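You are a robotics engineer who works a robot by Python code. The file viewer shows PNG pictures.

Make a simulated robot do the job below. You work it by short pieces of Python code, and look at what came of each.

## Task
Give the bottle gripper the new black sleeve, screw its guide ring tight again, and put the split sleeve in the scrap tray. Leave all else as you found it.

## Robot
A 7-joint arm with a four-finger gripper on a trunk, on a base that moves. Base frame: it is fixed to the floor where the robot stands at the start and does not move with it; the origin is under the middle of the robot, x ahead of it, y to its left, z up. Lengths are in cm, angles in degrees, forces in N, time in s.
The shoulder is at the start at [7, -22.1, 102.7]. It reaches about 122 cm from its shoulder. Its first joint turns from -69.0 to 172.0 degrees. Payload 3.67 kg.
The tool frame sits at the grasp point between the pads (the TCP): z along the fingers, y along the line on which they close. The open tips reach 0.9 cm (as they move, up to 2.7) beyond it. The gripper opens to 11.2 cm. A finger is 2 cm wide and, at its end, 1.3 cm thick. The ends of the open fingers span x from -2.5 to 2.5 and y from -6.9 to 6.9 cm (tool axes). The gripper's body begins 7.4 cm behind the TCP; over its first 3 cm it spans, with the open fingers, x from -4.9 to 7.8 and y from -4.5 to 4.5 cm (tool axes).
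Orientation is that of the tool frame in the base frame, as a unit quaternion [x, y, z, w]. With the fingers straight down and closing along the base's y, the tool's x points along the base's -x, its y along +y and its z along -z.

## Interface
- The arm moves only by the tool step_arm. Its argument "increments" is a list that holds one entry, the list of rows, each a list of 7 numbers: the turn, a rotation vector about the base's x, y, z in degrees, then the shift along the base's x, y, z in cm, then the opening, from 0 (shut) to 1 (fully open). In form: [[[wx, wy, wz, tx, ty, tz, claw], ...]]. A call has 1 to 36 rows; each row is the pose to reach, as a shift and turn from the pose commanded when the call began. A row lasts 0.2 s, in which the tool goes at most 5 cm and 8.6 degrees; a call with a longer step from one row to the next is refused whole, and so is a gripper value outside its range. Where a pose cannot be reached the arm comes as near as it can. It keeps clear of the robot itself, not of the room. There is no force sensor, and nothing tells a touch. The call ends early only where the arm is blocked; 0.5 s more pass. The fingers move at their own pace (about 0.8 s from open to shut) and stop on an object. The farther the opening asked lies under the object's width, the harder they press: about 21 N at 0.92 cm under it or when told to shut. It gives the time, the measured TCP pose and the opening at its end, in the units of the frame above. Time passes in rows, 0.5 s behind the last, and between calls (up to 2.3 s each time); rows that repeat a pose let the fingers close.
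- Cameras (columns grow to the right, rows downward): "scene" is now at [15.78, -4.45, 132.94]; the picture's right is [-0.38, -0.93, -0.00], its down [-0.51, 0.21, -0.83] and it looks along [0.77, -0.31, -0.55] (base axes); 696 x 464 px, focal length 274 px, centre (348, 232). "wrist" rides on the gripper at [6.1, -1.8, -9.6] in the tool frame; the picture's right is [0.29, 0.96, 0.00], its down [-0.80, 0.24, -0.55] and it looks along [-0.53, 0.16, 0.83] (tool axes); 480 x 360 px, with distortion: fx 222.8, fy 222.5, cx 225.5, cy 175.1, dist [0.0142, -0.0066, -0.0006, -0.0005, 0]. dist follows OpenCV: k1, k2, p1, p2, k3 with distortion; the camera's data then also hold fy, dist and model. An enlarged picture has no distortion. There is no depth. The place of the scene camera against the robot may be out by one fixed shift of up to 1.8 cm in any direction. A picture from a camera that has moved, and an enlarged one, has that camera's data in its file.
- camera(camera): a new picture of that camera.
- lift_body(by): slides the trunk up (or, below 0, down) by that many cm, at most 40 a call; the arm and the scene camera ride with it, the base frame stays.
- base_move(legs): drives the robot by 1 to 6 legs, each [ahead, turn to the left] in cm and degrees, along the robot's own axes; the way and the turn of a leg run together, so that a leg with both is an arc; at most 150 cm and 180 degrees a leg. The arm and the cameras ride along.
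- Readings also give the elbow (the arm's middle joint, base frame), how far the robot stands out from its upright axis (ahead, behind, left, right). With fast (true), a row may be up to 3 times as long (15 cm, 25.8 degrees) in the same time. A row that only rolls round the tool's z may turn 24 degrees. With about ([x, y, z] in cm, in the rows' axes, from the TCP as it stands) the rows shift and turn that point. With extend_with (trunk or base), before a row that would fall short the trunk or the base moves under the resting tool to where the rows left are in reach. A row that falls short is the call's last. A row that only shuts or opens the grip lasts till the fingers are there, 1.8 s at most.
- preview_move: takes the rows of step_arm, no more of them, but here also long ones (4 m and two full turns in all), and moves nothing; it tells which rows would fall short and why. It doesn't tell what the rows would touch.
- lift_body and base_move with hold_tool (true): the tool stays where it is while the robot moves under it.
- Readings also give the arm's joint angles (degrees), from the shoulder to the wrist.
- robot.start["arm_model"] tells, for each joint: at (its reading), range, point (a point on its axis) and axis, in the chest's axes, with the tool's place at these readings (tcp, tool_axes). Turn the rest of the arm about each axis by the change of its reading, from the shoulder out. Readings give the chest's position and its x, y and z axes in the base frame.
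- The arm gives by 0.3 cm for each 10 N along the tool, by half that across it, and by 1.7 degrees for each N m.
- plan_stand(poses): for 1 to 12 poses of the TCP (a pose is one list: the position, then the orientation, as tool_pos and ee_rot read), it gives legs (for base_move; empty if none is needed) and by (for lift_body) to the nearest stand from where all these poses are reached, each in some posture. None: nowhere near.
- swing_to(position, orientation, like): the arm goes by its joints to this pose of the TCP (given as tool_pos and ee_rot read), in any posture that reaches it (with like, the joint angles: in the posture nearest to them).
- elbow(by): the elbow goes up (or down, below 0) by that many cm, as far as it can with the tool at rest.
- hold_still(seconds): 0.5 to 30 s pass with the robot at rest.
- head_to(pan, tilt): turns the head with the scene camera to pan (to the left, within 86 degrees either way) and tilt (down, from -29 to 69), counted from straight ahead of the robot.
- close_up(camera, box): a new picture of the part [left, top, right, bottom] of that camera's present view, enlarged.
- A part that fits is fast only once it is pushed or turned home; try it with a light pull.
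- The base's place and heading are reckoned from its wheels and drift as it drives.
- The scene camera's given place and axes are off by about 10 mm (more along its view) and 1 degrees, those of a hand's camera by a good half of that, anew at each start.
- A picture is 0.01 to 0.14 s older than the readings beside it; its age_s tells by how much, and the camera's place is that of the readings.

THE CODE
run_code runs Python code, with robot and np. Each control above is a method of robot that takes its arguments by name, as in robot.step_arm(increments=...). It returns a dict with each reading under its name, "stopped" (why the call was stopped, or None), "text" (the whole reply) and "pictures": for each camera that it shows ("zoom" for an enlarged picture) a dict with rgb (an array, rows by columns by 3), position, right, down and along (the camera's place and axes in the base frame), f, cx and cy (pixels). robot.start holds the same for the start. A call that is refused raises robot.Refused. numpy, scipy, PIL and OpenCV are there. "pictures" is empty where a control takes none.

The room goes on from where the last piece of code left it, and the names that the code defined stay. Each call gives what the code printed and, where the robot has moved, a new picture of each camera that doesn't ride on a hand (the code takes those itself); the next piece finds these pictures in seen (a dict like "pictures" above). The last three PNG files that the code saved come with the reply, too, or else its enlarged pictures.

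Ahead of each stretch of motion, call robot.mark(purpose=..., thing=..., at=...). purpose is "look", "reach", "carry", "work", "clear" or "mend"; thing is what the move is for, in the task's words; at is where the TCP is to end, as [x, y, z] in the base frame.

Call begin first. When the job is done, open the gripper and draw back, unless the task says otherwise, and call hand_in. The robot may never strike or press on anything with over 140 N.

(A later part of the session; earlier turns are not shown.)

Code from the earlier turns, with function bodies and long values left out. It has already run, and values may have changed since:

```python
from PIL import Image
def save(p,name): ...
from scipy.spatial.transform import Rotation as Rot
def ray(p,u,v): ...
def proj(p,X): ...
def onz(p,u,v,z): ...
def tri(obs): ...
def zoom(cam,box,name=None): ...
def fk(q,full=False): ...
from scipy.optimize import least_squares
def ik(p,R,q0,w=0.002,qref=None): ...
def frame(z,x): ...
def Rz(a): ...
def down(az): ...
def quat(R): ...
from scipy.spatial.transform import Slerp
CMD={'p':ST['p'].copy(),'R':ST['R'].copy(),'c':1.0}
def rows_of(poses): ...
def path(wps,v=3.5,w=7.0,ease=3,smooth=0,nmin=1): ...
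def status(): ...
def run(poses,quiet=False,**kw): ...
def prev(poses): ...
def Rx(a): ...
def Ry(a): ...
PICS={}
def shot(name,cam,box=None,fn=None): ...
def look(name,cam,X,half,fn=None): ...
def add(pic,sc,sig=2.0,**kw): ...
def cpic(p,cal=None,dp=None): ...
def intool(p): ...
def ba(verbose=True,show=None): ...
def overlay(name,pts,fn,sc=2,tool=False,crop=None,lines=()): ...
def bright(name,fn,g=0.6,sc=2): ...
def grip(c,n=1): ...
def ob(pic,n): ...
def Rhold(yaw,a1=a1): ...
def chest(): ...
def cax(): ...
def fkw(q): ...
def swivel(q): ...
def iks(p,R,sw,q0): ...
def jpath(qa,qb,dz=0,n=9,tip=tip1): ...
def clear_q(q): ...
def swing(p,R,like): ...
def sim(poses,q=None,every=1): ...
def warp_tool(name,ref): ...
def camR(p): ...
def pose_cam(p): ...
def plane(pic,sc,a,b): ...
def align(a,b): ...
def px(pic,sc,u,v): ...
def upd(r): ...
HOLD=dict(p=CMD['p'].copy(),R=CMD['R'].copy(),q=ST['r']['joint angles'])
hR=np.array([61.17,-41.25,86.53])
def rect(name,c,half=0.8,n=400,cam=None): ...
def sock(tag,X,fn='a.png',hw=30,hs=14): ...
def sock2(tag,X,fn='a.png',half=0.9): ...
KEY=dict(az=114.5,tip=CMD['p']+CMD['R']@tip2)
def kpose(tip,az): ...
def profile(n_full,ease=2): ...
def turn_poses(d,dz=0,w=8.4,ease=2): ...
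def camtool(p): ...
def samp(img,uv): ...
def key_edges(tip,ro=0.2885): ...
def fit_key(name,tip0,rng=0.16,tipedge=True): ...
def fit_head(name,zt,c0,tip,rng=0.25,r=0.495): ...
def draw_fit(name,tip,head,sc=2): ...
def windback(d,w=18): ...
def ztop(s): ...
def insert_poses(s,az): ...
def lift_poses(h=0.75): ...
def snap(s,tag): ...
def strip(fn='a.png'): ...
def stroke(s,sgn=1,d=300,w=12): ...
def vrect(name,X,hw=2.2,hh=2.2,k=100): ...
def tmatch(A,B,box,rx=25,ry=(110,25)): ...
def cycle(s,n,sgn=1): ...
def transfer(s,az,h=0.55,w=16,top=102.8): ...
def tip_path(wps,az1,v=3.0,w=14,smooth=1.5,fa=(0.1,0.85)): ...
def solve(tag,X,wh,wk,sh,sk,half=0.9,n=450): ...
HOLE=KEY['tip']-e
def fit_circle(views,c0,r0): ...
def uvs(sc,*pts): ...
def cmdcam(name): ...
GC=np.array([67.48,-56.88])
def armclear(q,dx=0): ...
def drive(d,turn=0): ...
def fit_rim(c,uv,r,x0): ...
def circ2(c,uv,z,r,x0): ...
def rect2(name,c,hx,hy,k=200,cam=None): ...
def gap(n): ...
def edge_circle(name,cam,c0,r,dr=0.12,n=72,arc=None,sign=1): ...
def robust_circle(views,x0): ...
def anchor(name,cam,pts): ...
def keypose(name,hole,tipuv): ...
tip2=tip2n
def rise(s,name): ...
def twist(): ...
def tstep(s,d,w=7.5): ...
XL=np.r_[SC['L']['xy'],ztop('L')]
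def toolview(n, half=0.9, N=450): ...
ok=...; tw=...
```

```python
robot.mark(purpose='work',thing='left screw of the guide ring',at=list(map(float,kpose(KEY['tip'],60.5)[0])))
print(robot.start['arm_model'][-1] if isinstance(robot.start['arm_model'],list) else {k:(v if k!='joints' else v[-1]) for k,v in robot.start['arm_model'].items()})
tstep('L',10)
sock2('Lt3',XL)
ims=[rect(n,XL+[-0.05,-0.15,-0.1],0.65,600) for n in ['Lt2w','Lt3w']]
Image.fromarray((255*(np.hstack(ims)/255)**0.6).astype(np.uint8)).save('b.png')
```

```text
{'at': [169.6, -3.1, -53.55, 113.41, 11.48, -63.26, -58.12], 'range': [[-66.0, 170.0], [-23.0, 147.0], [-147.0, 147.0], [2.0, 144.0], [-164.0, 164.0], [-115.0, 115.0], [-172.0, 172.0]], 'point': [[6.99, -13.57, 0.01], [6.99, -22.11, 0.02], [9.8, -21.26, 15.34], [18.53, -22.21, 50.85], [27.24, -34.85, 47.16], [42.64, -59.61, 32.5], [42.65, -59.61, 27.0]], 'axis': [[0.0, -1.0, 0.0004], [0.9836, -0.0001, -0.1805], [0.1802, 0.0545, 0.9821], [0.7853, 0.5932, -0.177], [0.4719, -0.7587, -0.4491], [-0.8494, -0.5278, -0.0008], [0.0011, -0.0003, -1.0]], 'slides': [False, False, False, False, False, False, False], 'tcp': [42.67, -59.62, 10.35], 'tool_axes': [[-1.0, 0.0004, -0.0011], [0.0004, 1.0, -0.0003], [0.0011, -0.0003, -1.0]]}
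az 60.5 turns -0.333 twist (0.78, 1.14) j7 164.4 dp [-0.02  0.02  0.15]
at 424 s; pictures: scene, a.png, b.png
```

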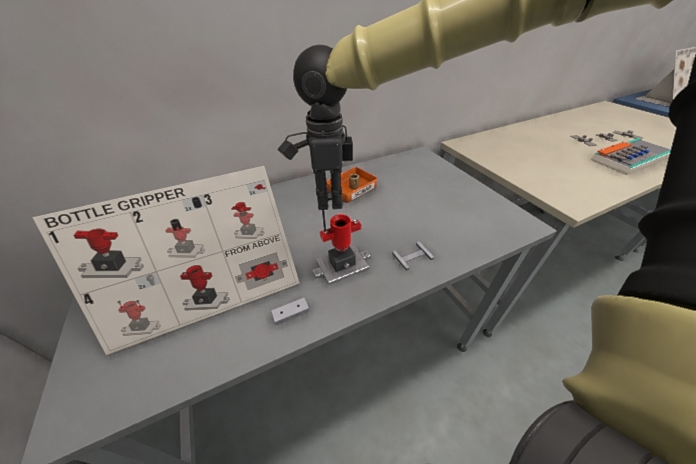

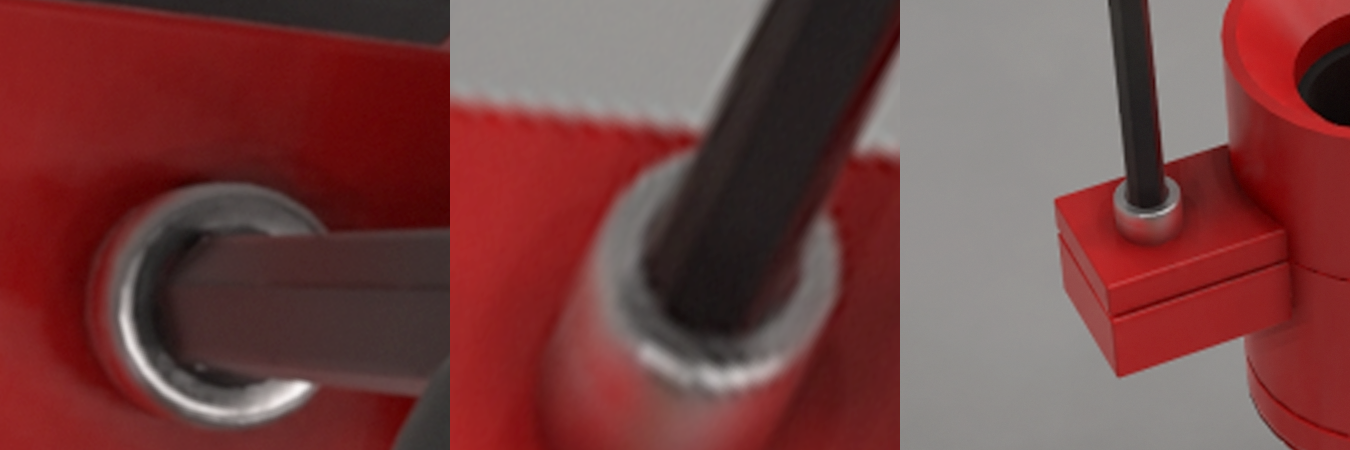

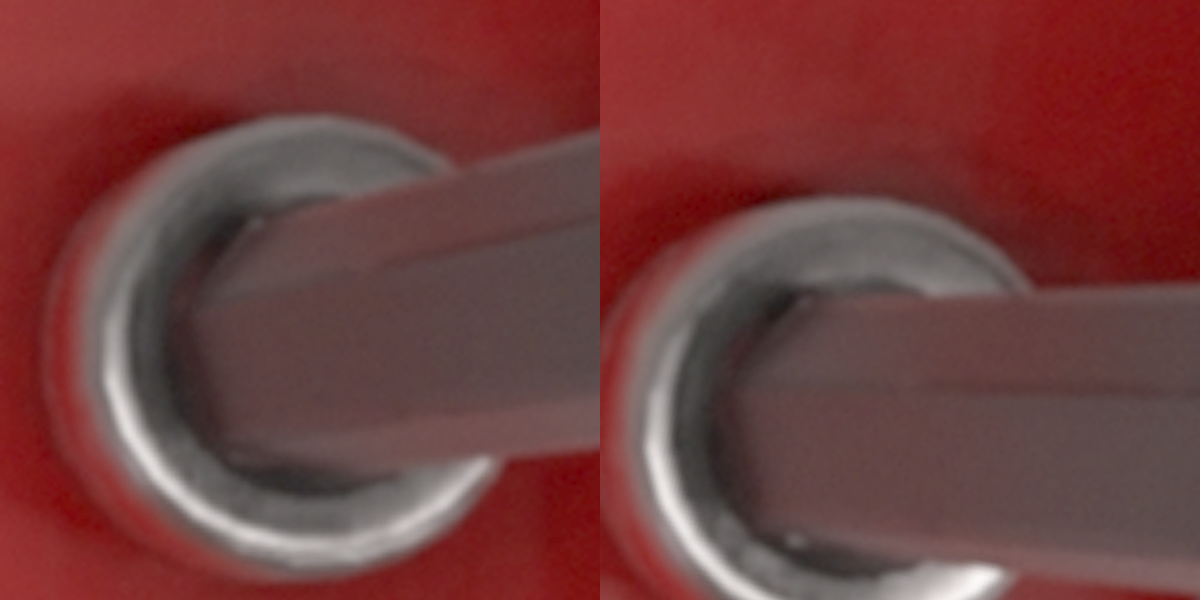

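```python
k0=dict(KEY)
P=turn_poses(20.5,0,w=7,ease=0)+lift_poses(0.8)
t=KEY['tip']
P+=tip_path([t+[-0.6,1.0,1.2],[63.0,-45.0,97.5],[61.2,-41.0,91.0],HOLE+[0,0,0.6]],195.7)
print(len(P)); sim(P,every=4)
robot.mark(purpose='carry',thing='hex key to the holder block, to change the grip',at=list(map(float,P[-1][0])))
run(P,fast=True)
sock2('pk1',hR,half=1.2)
look('fin_g','scene',np.r_[GC,99],28,'b.png'); print(gap('fin_g'))
```

```text
26
1 [ 67. -54. 109.] [147.  45.  40. 120. -59. -70. 159.] 0.0 [ 33. -85. 146.] 57
5 [ 68. -55. 109.] [145.  46.  42. 120. -59. -72. 146.] 0.0 [ 34. -86. 145.] 59
9 [ 67. -53. 110.] [146.  45.  43. 120. -58. -72. 147.] 0.0 [ 33. -85. 145.] 59
13 [ 65. -49. 109.] [143.  44.  48. 124. -60. -72. 129.] 0.0 [ 36. -85. 144.] 60
17 [ 64. -45. 106.] [134.  43.  56. 126. -64. -72.  86.] 0.0 [ 40. -84. 141.] 63
21 [ 63. -41. 102.] [128.  40.  60. 128. -70. -70.  57.] 0.0 [ 44. -83. 139.] 64
25 [ 63. -40.  98.] [125.  39.  58. 129. -74. -68.  57.] 0.0 [ 46. -82. 137.] 63
26 [ 63. -40.  97.] [124.  39.  58. 129. -74. -67.  57.] 0.0 [ 46. -82. 137.] 63
t 429.3 stop None p [ 62.746 -40.579  97.44 ] dp [-0.01 -0.12  0.17] dR [ 0.25  0.04 -0.19] open 0.55 q [124.5, 39.3, 57.8, 129.4, -74.0, -67.3, 57.5] el [46.32, -82.08, 137.33] chest 114.72
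{'left': array([-1, -8]), 'right': array([ 0, -2])}
at 429 s; pictures: scene, a.png, b.png
```

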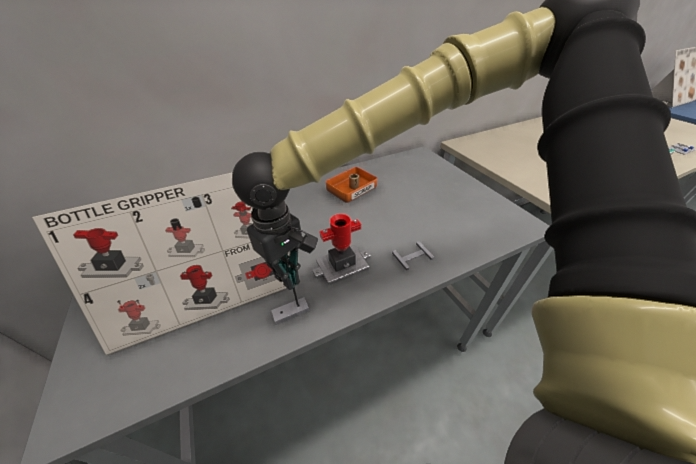

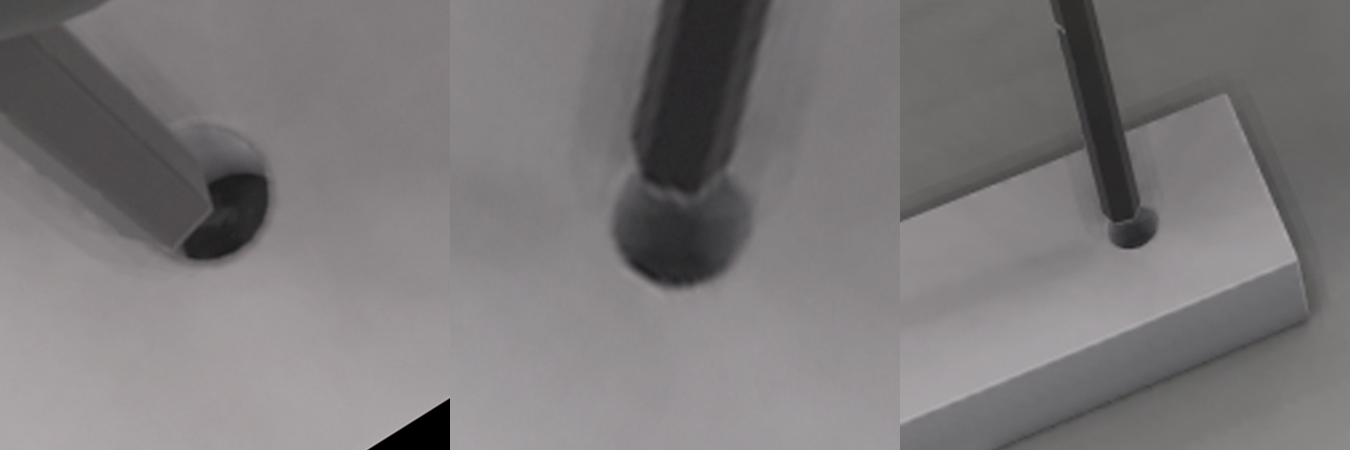

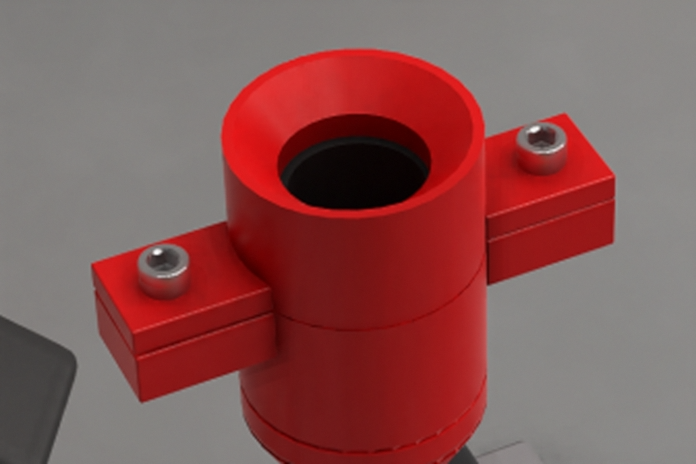

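```python
d=solve('pk1',hR,(203,190),(160,199),(232,220),(232,147),half=1.2)
print(KEY, KEY['tip']-d)
bright('pk1w','a.png',0.7,1)
shot('pk1f','wrist'); bright('pk1f','b.png',0.6,2)
look('pk1h','scene',CMD['p']+[0,0,-3],40); bright('pk1h','c.png',0.6,2)
```

```text
tip-hole [-0.165  0.109  0.82 ] res [0.022]
{'az': 195.7, 'tip': array([ 61.146, -40.954,  86.892])} [ 61.311 -41.063  86.073]
at 429 s; pictures: a.png, b.png, c.png
```

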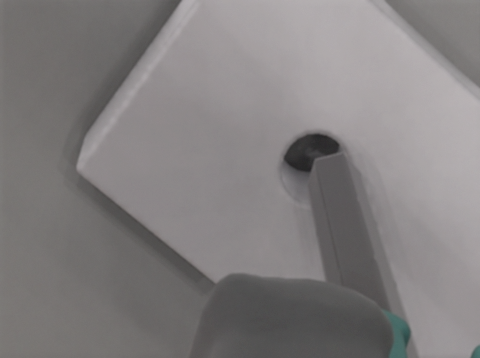

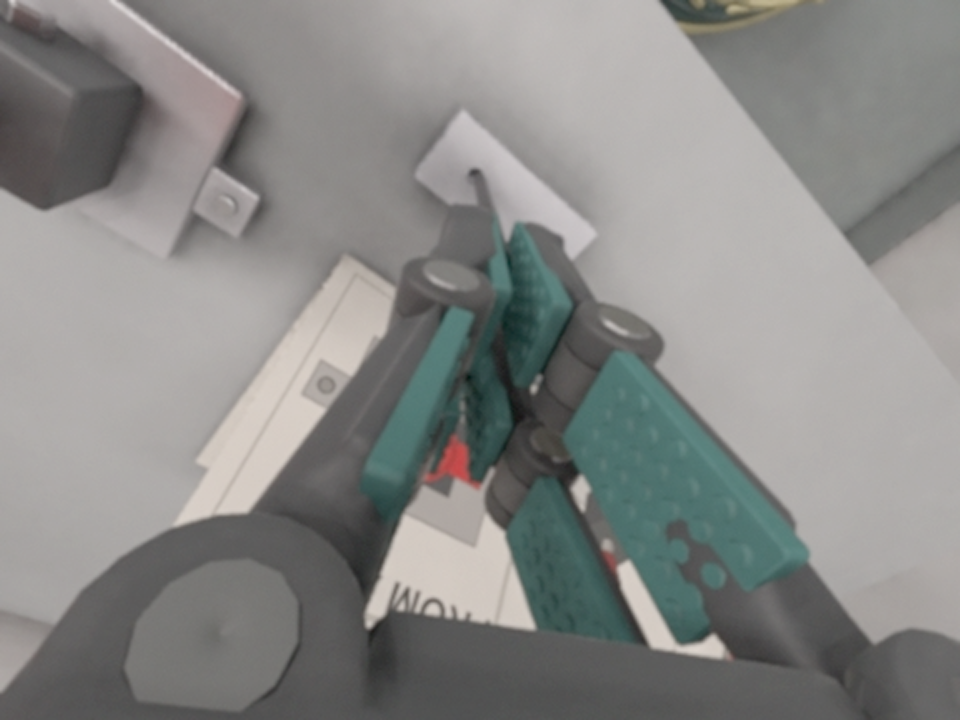

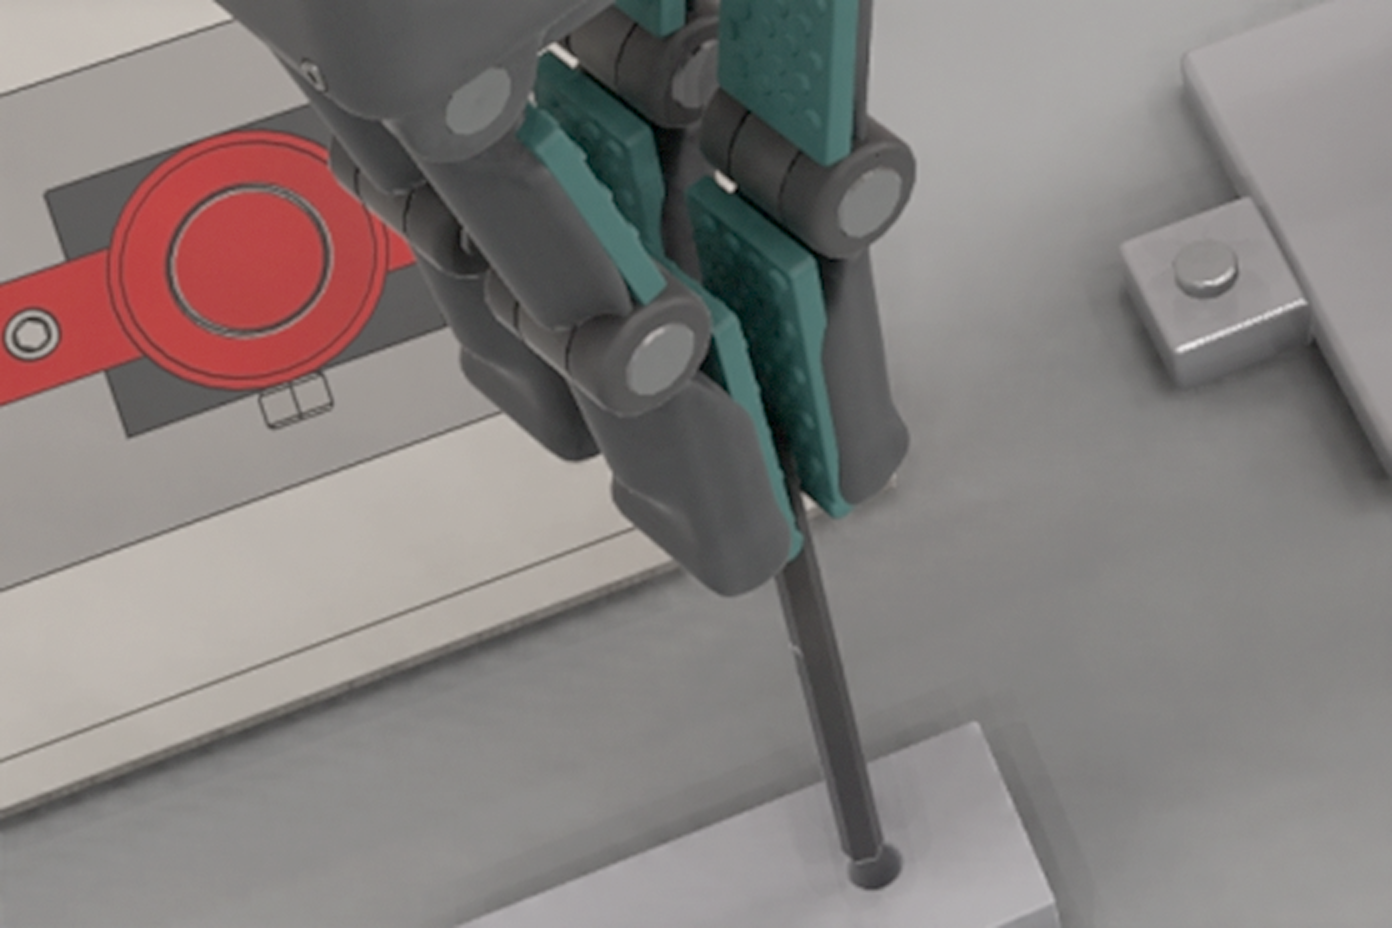

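```python
H2=KEY['tip']-d
robot.mark(purpose='carry',thing='hex key into the holder block',at=list(map(float,kpose(H2+[0,0,-1.35],195.7)[0])))
t0=KEY['tip'].copy(); t1=H2+[0,0,0.25]
run([kpose(t0+(t1-t0)*f,195.7) for f in (0.4,0.85,1)]); KEY['tip']=t1
sock2('pk2',hR,half=1.2)
```

```text
t 430.5 stop None p [ 62.943 -40.601  96.798] dp [ 0.03 -0.03  0.1 ] dR [ 0.2   0.03 -0.18] open 0.55 q [124.2, 39.2, 57.3, 129.2, -74.6, -66.9, 57.5] el [46.23, -82.15, 136.9] chest 114.72
at 431 s; pictures: scene, a.png
```

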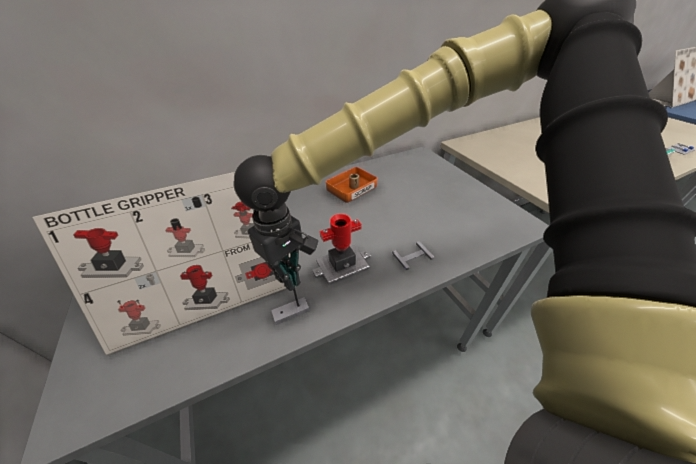

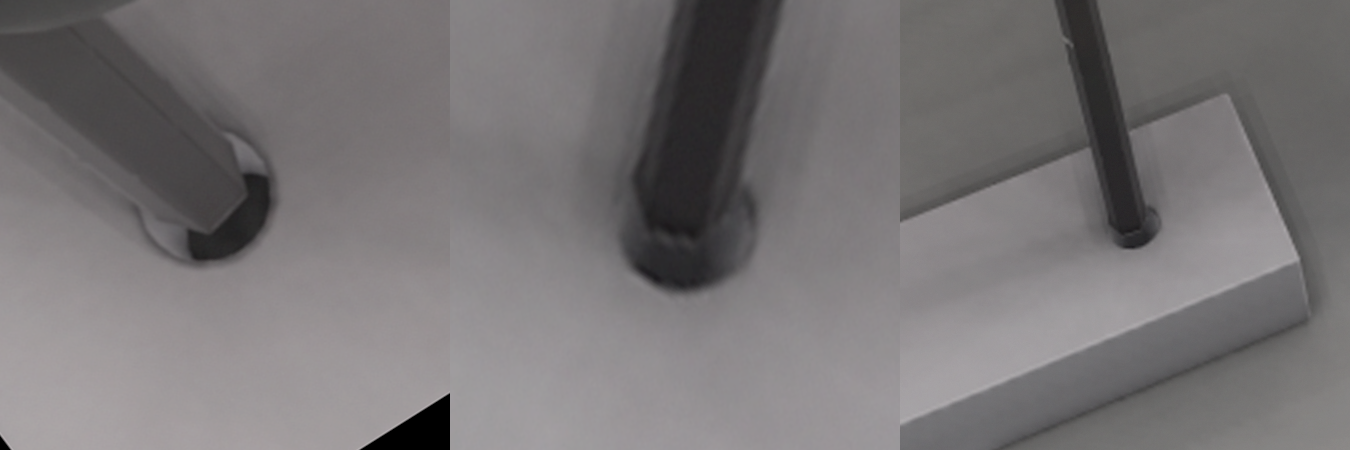

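```python
d=solve('pk2',hR,(207,195),(194,181),(238,223),(236,185),half=1.2)
H2=KEY['tip']-d; print(H2)
t0=KEY['tip'].copy()
P=[kpose(np.r_[H2[:2],t0[2]+(H2[2]-1.3-t0[2])*f],195.7) for f in (0.06,0.16,0.35,0.6,0.85,1)]
run(P); KEY['tip']=H2+[0,0,-1.3]
sock2('pk3',hR,half=1.2)
```

```text
tip-hole [0.044 0.036 0.229] res [0.01]
[ 61.267 -41.099  86.094]
t 432.0 stop None p [ 62.907 -40.691  95.423] dp [ 0.03 -0.09  0.25] dR [ 0.19  0.03 -0.17] open 0.55 q [122.9, 39.0, 56.8, 129.4, -76.3, -66.1, 58.2] el [47.05, -82.21, 135.88] chest 114.68
at 432 s; pictures: scene, a.png
```

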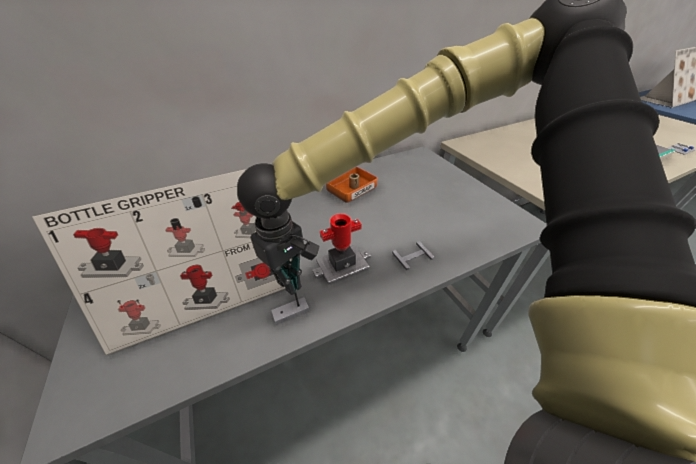

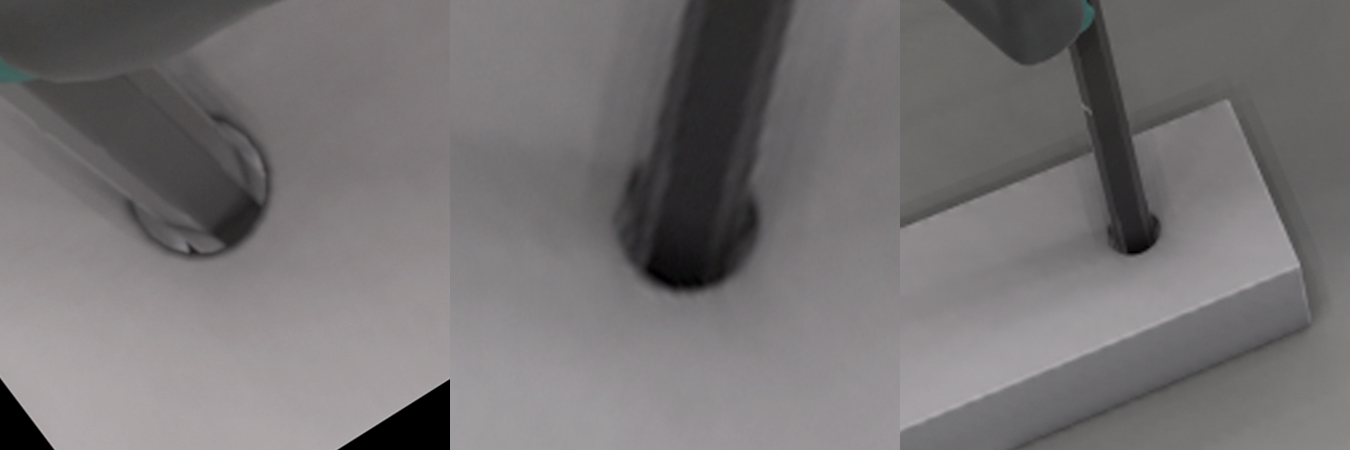

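```python
RH=HOLD['R']; pH=HOLD['p']+[0.45,0.1,0]
p0=CMD['p'].copy(); R0=CMD['R'].copy()
sl=Slerp([0,1],Rot.from_matrix([R0,RH])); Rm=lambda f:sl([f]).as_matrix()[0]
pA=pH-5.5*RH[:,2]
W=[(p0+[0.3,0.1,4.3],R0,0.22),(p0+[-0.6,2.5,6.0],Rm(0.35),0.28),(pA+[0,0.3,1.6],Rm(0.85),0.3),(pA,RH,0.3)]
P1=[(p0+[0,0,0.1],R0,0.2)]*3
c0=CMD['c']; CMD['c']=0.2
P2=path(W,v=2.5,w=7,ease=2,smooth=1.2); CMD['c']=c0
def keypts(lean=6,laz=15.7,saz=15.7):
    h=np.array([61.25,-41.1,85.25]); u=np.array([np.sin(np.radians(lean))*np.cos(np.radians(laz)),np.sin(np.radians(lean))*np.sin(np.radians(laz)),np.cos(np.radians(lean))])
    s=np.array([np.cos(np.radians(saz)),np.sin(np.radians(saz)),0]); s=s-u*(s@u); s/=np.linalg.norm(s)
    return np.array([h+u*t for t in np.linspace(0,9.25,20)]+[h+u*9.25+s*t for t in np.linspace(0,3.3,8)])
def fclear(p,R,c,K):
    o=c*11.2/2; Q=(K-p)@R; Q[:,1]=abs(Q[:,1])
    lo=np.array([-2.5,o,-7]); hi=np.array([2.5,o+2.2,2.7]); return np.linalg.norm(np.maximum(0,np.maximum(lo-Q,Q-hi)),axis=1).min()-0.29
K=keypts()
print([round(fclear(p,R,c,K),1) for p,R,c in P2]); print([round(fclear(pH-s*RH[:,2],RH,0.3,K),2) for s in (5,4,3,2,1,0)])
q=sim(P2,every=3); q=sim([(pH-s*RH[:,2],RH,0.3) for s in (3,0)],q)
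prev(P1+P2+[(pH-s*RH[:,2],RH,0.3) for s in (3,0)])
```

```text
[np.float64(0.8), np.float64(0.9), np.float64(1.9), np.float64(2.5), np.float64(2.8), np.float64(3.2), np.float64(3.6), np.float64(3.8), np.float64(3.7), np.float64(3.6), np.float64(3.6), np.float64(3.6), np.float64(3.7), np.float64(3.8), np.float64(3.9), np.float64(3.7), np.float64(3.3), np.float64(3.1)]
[np.float64(2.64), np.float64(1.71), np.float64(0.9), np.float64(0.44), np.float64(0.44), np.float64(0.44)]
1 [ 63. -41.  96.] [123.  39.  57. 129. -76. -67.  58.] 0.0 [ 47. -82. 136.] 63
4 [ 63. -40. 100.] [128.  37.  58. 130. -75. -68.  67.] 0.0 [ 46. -81. 140.] 61
7 [ 62. -38. 101.] [132.  31.  56. 133. -81. -69.  94.] 0.0 [ 47. -76. 144.] 55
10 [ 62. -37. 100.] [134.  22.  55. 134. -84. -73. 121.] 0.0 [ 49. -69. 147.] 48
13 [ 60. -35.  99.] [134.  12.  53. 133. -82. -77. 145.] 0.0 [ 51. -60. 149.] 41
16 [ 60. -34.  97.] [134.   3.  51. 130. -77. -81. 165.] 0.0 [ 53. -53. 149.] 36
18 [ 60. -35.  96.] [133.   1.  50. 128. -75. -82. 171.] 0.0 [ 53. -51. 149.] 34
1 [ 60. -36.  94.] [132.   1.  47. 129. -78. -81. 172.] 0.0 [ 54. -51. 148.] 34
2 [ 61. -38.  92.] [134.  -1.  42. 129. -79. -75. 172.] 0.0 [ 54. -49. 149.] 29
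every row is in reach
at 432 s; pictures: scene
```

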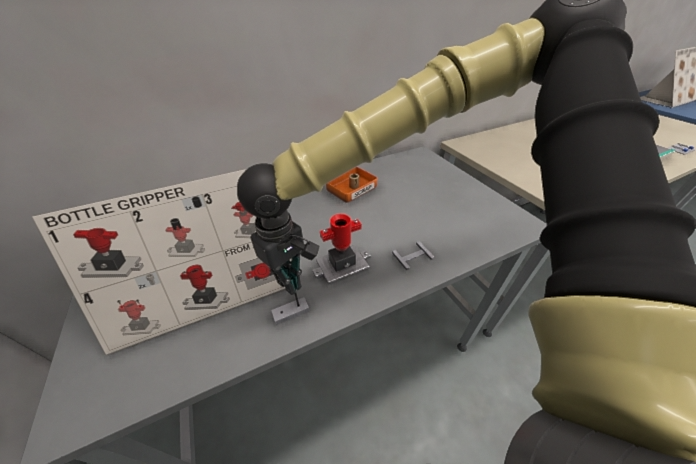

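```python
robot.mark(purpose='reach',thing='hex key in the holder block, with the tilted grip',at=list(map(float,pH)))
run(P1[:2]+P2)
look('rg1w','wrist',[61.8,-41,91.5],110); bright('rg1w','a.png',0.7,2)
look('rg1s','scene',[61.8,-41,91],40); bright('rg1s','b.png',0.7,2)
```

```text
t 436.6 stop None p [ 59.808 -34.62   96.354] dp [-0.03  0.01  0.15] dR [-0.2  -0.2   0.23] open 3.38 q [133.5, 1.2, 50.0, 128.4, -75.5, -82.5, 171.5] el [53.31, -50.83, 148.63] chest 114.65
at 437 s; pictures: scene, a.png, b.png
```

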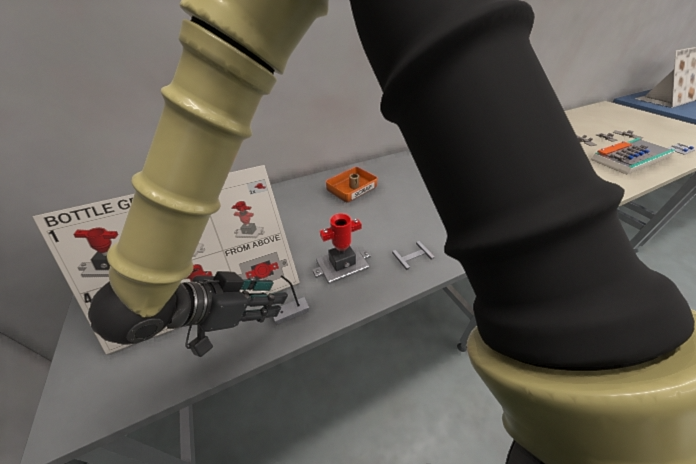

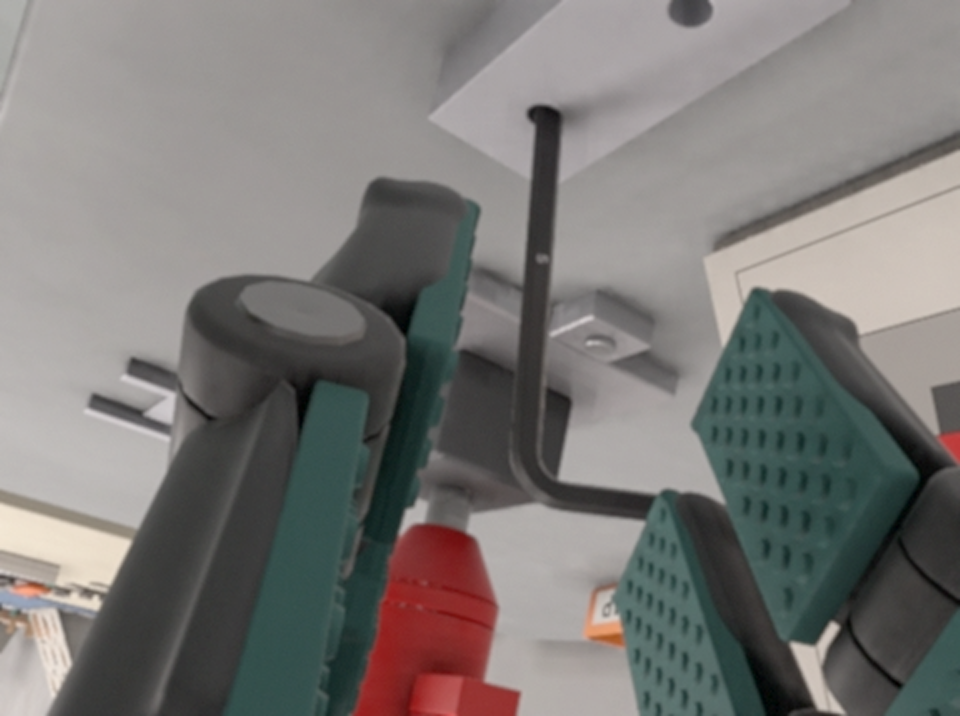

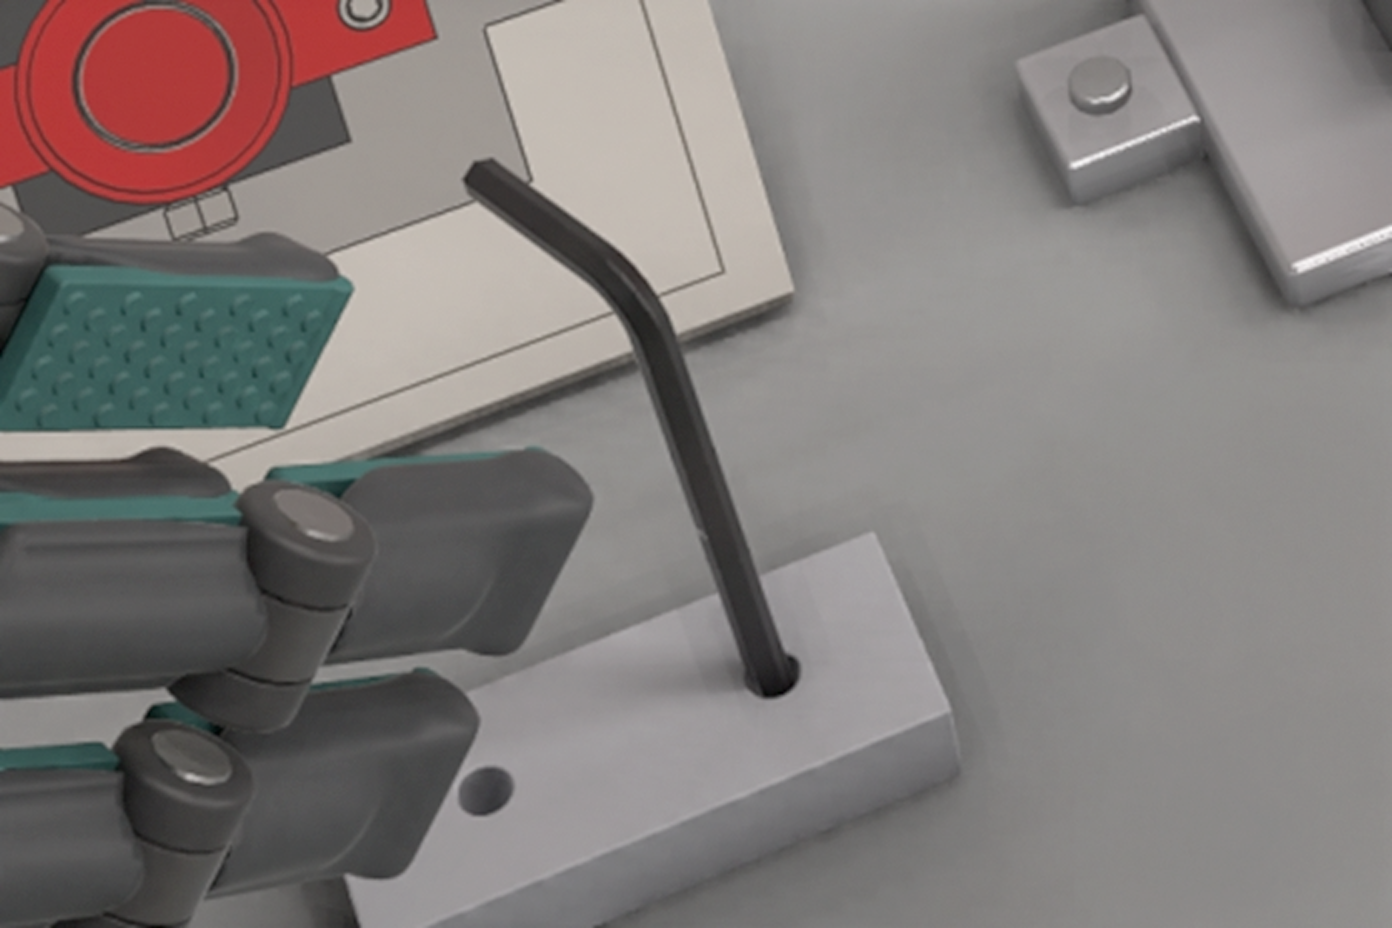

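```python
cw=cmdcam('rg1w'); cs=cpic(PICS['rg1s'])
U=lambda u,v:uvs(2,(u,v))[0]
print(tri([(cw,*U(544,113)),(cs,*U(772,675))]), onz(cw,*U(544,113),86.53), onz(cs,*U(772,675),86.53))
hw=onz(cw,*U(544,113),86.53); hs=onz(cs,*U(772,675),86.53)
def kmodel(x):
    u=np.array([x[0],x[1],1.]); u/=np.linalg.norm(u); s=np.array([np.cos(np.radians(x[2])),np.sin(np.radians(x[2])),0]); s-=u*(s@u); s/=np.linalg.norm(s); return u,s,x[3],x[4]
def ld(c,uv,a,dv):
    o,d=ray(c,*U(*uv)); n=np.cross(d,dv); return (a-o)@n/np.linalg.norm(n)
def f(x):
    u,s,L,S=kmodel(x); r=[]
    for uv in [(538,260),(527,430)]: r.append(ld(cw,uv,hw,u))
    for uv in [(580,497),(645,507)]: r.append(ld(cw,uv,hw+L*u,s))
    for uv in [(725,550),(662,370)]: r.append(ld(cs,uv,hs,u))
    for uv in [(590,252),(480,175)]: r.append(ld(cs,uv,hs+L*u,s))
    o,d=ray(cs,*U(480,175)); v=hs+L*u+S*s-o; r+=list(v-d*(v@d)); r.append(0.3*(S-3.3))
    return np.array(r)
so=least_squares(f,[0.1,0.03,16,7.8,3.3]); print(so.x,so.fun.round(2))
u,s_,L,S=kmodel(so.x); bend=hw+L*u
print('lean',np.degrees(np.arccos(u[2])),'bend',bend,'in tool at grasp',(bend-pH)@RH,'u',u@RH,'s',s_@RH,'hole',(hw-pH)@RH)
K=np.array([hw+u*t for t in np.linspace(0,L,20)]+[bend+s_*t for t in np.linspace(0,S,8)])
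print([round(float(fclear(pH-s*RH[:,2],RH,0.3,K)),2) for s in (5,4,3,2,1,0)], ((K-pH)@RH)[10:20].round(2))
```

```text
(array([ 61.322, -41.381,  86.188]), [0.077, 0.077]) [ 61.059 -40.888  86.53 ] [ 61.189 -41.34   86.53 ]
[ 0.147  0.043 15.023  7.568  3.27 ] [ 0.03 -0.02  0.03 -0.02  0.03  0.01 -0.03  0.01  0.   -0.    0.   -0.01]
lean 8.694956151824679 bend [ 62.156 -40.565  94.011] in tool at grasp [-2.964  0.589  0.525] u [-0.695  0.151 -0.703] s [0.094 0.988 0.12 ] hole [ 2.292 -0.555  5.848]
[2.68, 1.69, 0.73, -0.03, -0.13, -0.13] [[-0.47  0.05  3.05]
 [-0.75  0.11  2.77]
 [-1.03  0.17  2.49]
 [-1.3   0.23  2.21]
 [-1.58  0.29  1.93]
 [-1.86  0.35  1.65]
 [-2.13  0.41  1.37]
 [-2.41  0.47  1.09]
 [-2.69  0.53  0.8 ]
 [-2.96  0.59  0.52]]
at 437 s; pictures: none, as the robot has not moved
```

```python
pH=HOLD['p']+[0,0,-0.45]+0.08*RH[:,1]
robot.mark(purpose='reach',thing='hex key in the holder block, with the tilted grip',at=list(map(float,pH)))
P=path([(pH-3.2*RH[:,2],RH,0.3),(pH,RH,0.3)],v=1.5,ease=2,smooth=0.5)
run(P)
look('rg2w','wrist',[61.8,-41,91.5],130); bright('rg2w','a.png',0.7,2)
look('rg2s','scene',[61.8,-41,91],40); bright('rg2s','b.png',0.7,2)
```

```text
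t 438.2 stop None p [ 60.399 -38.524  92.101] dp [-0.14 -0.1   0.25] dR [-0.23 -0.15  0.19] open 3.38 q [135.3, -3.1, 40.3, 129.8, -78.3, -71.8, 172.3] el [52.66, -47.26, 149.8] chest 114.68
at 438 s; pictures: scene, a.png, b.png
```

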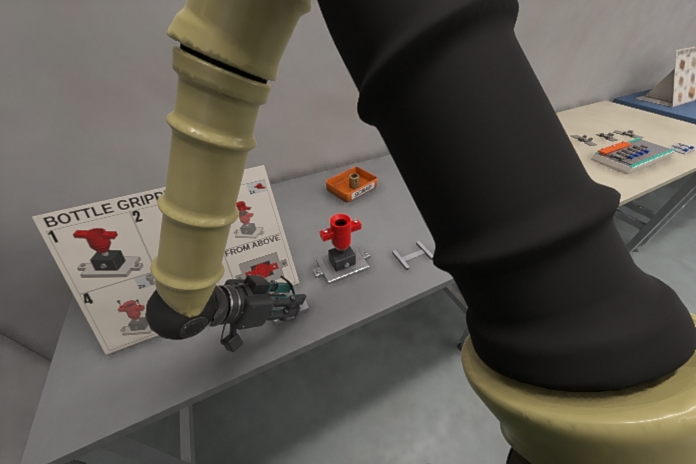

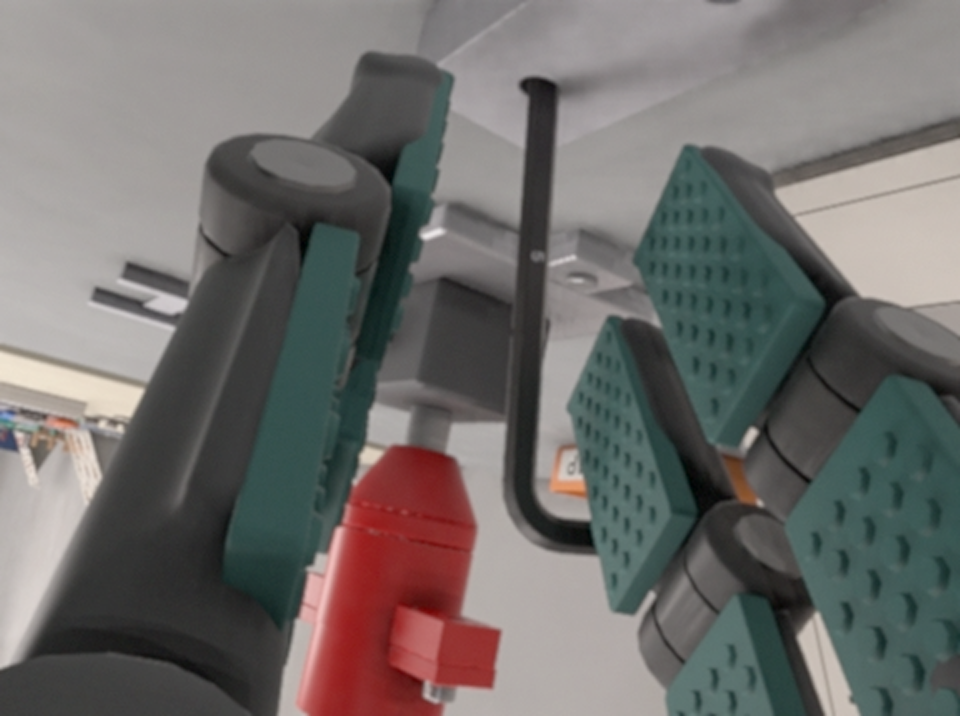

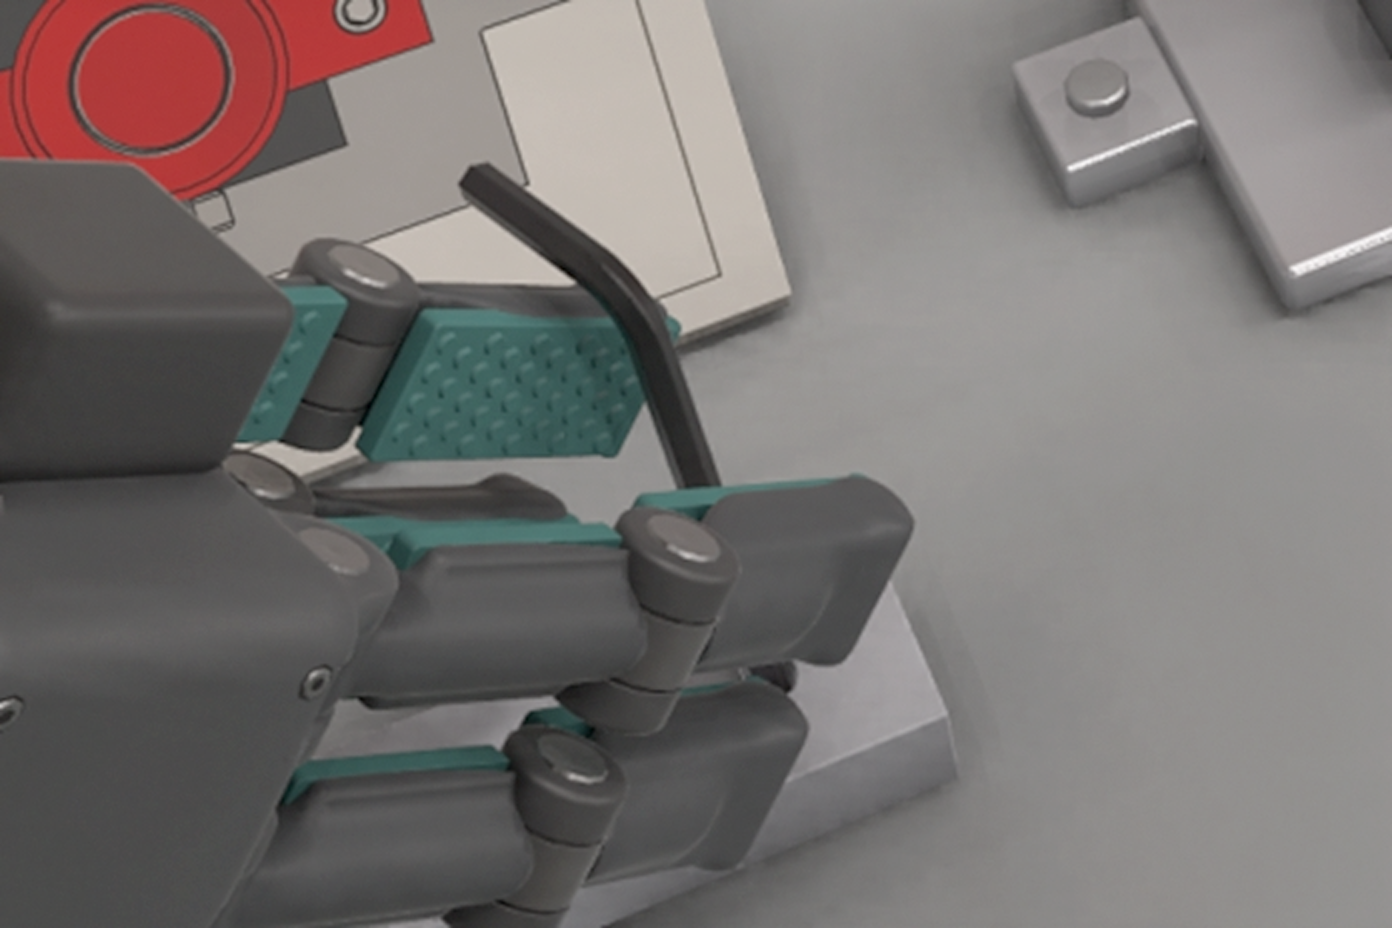

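```python
robot.mark(purpose='reach',thing='hex key in the holder block, with the tilted grip',at=list(map(float,pH)))
run([(pH,RH,c) for c in (0.2,0.1,0.0)])
look('rg3w','wrist',[61.8,-41,91.5],130); bright('rg3w','a.png',0.7,2)
look('rg3s','scene',[61.8,-41,91],40); bright('rg3s','b.png',0.7,2)
bright('Js','c.png',0.7,2)
```

```text
t 439.5 stop None p [ 60.418 -38.554  92.068] dp [-0.12 -0.13  0.22] dR [-0.16 -0.16  0.24] open 0.64 q [135.3, -3.1, 40.3, 129.8, -78.4, -71.8, 172.3] el [52.62, -46.99, 149.71] chest 114.68
at 440 s; pictures: scene, a.png, b.png, c.png
```

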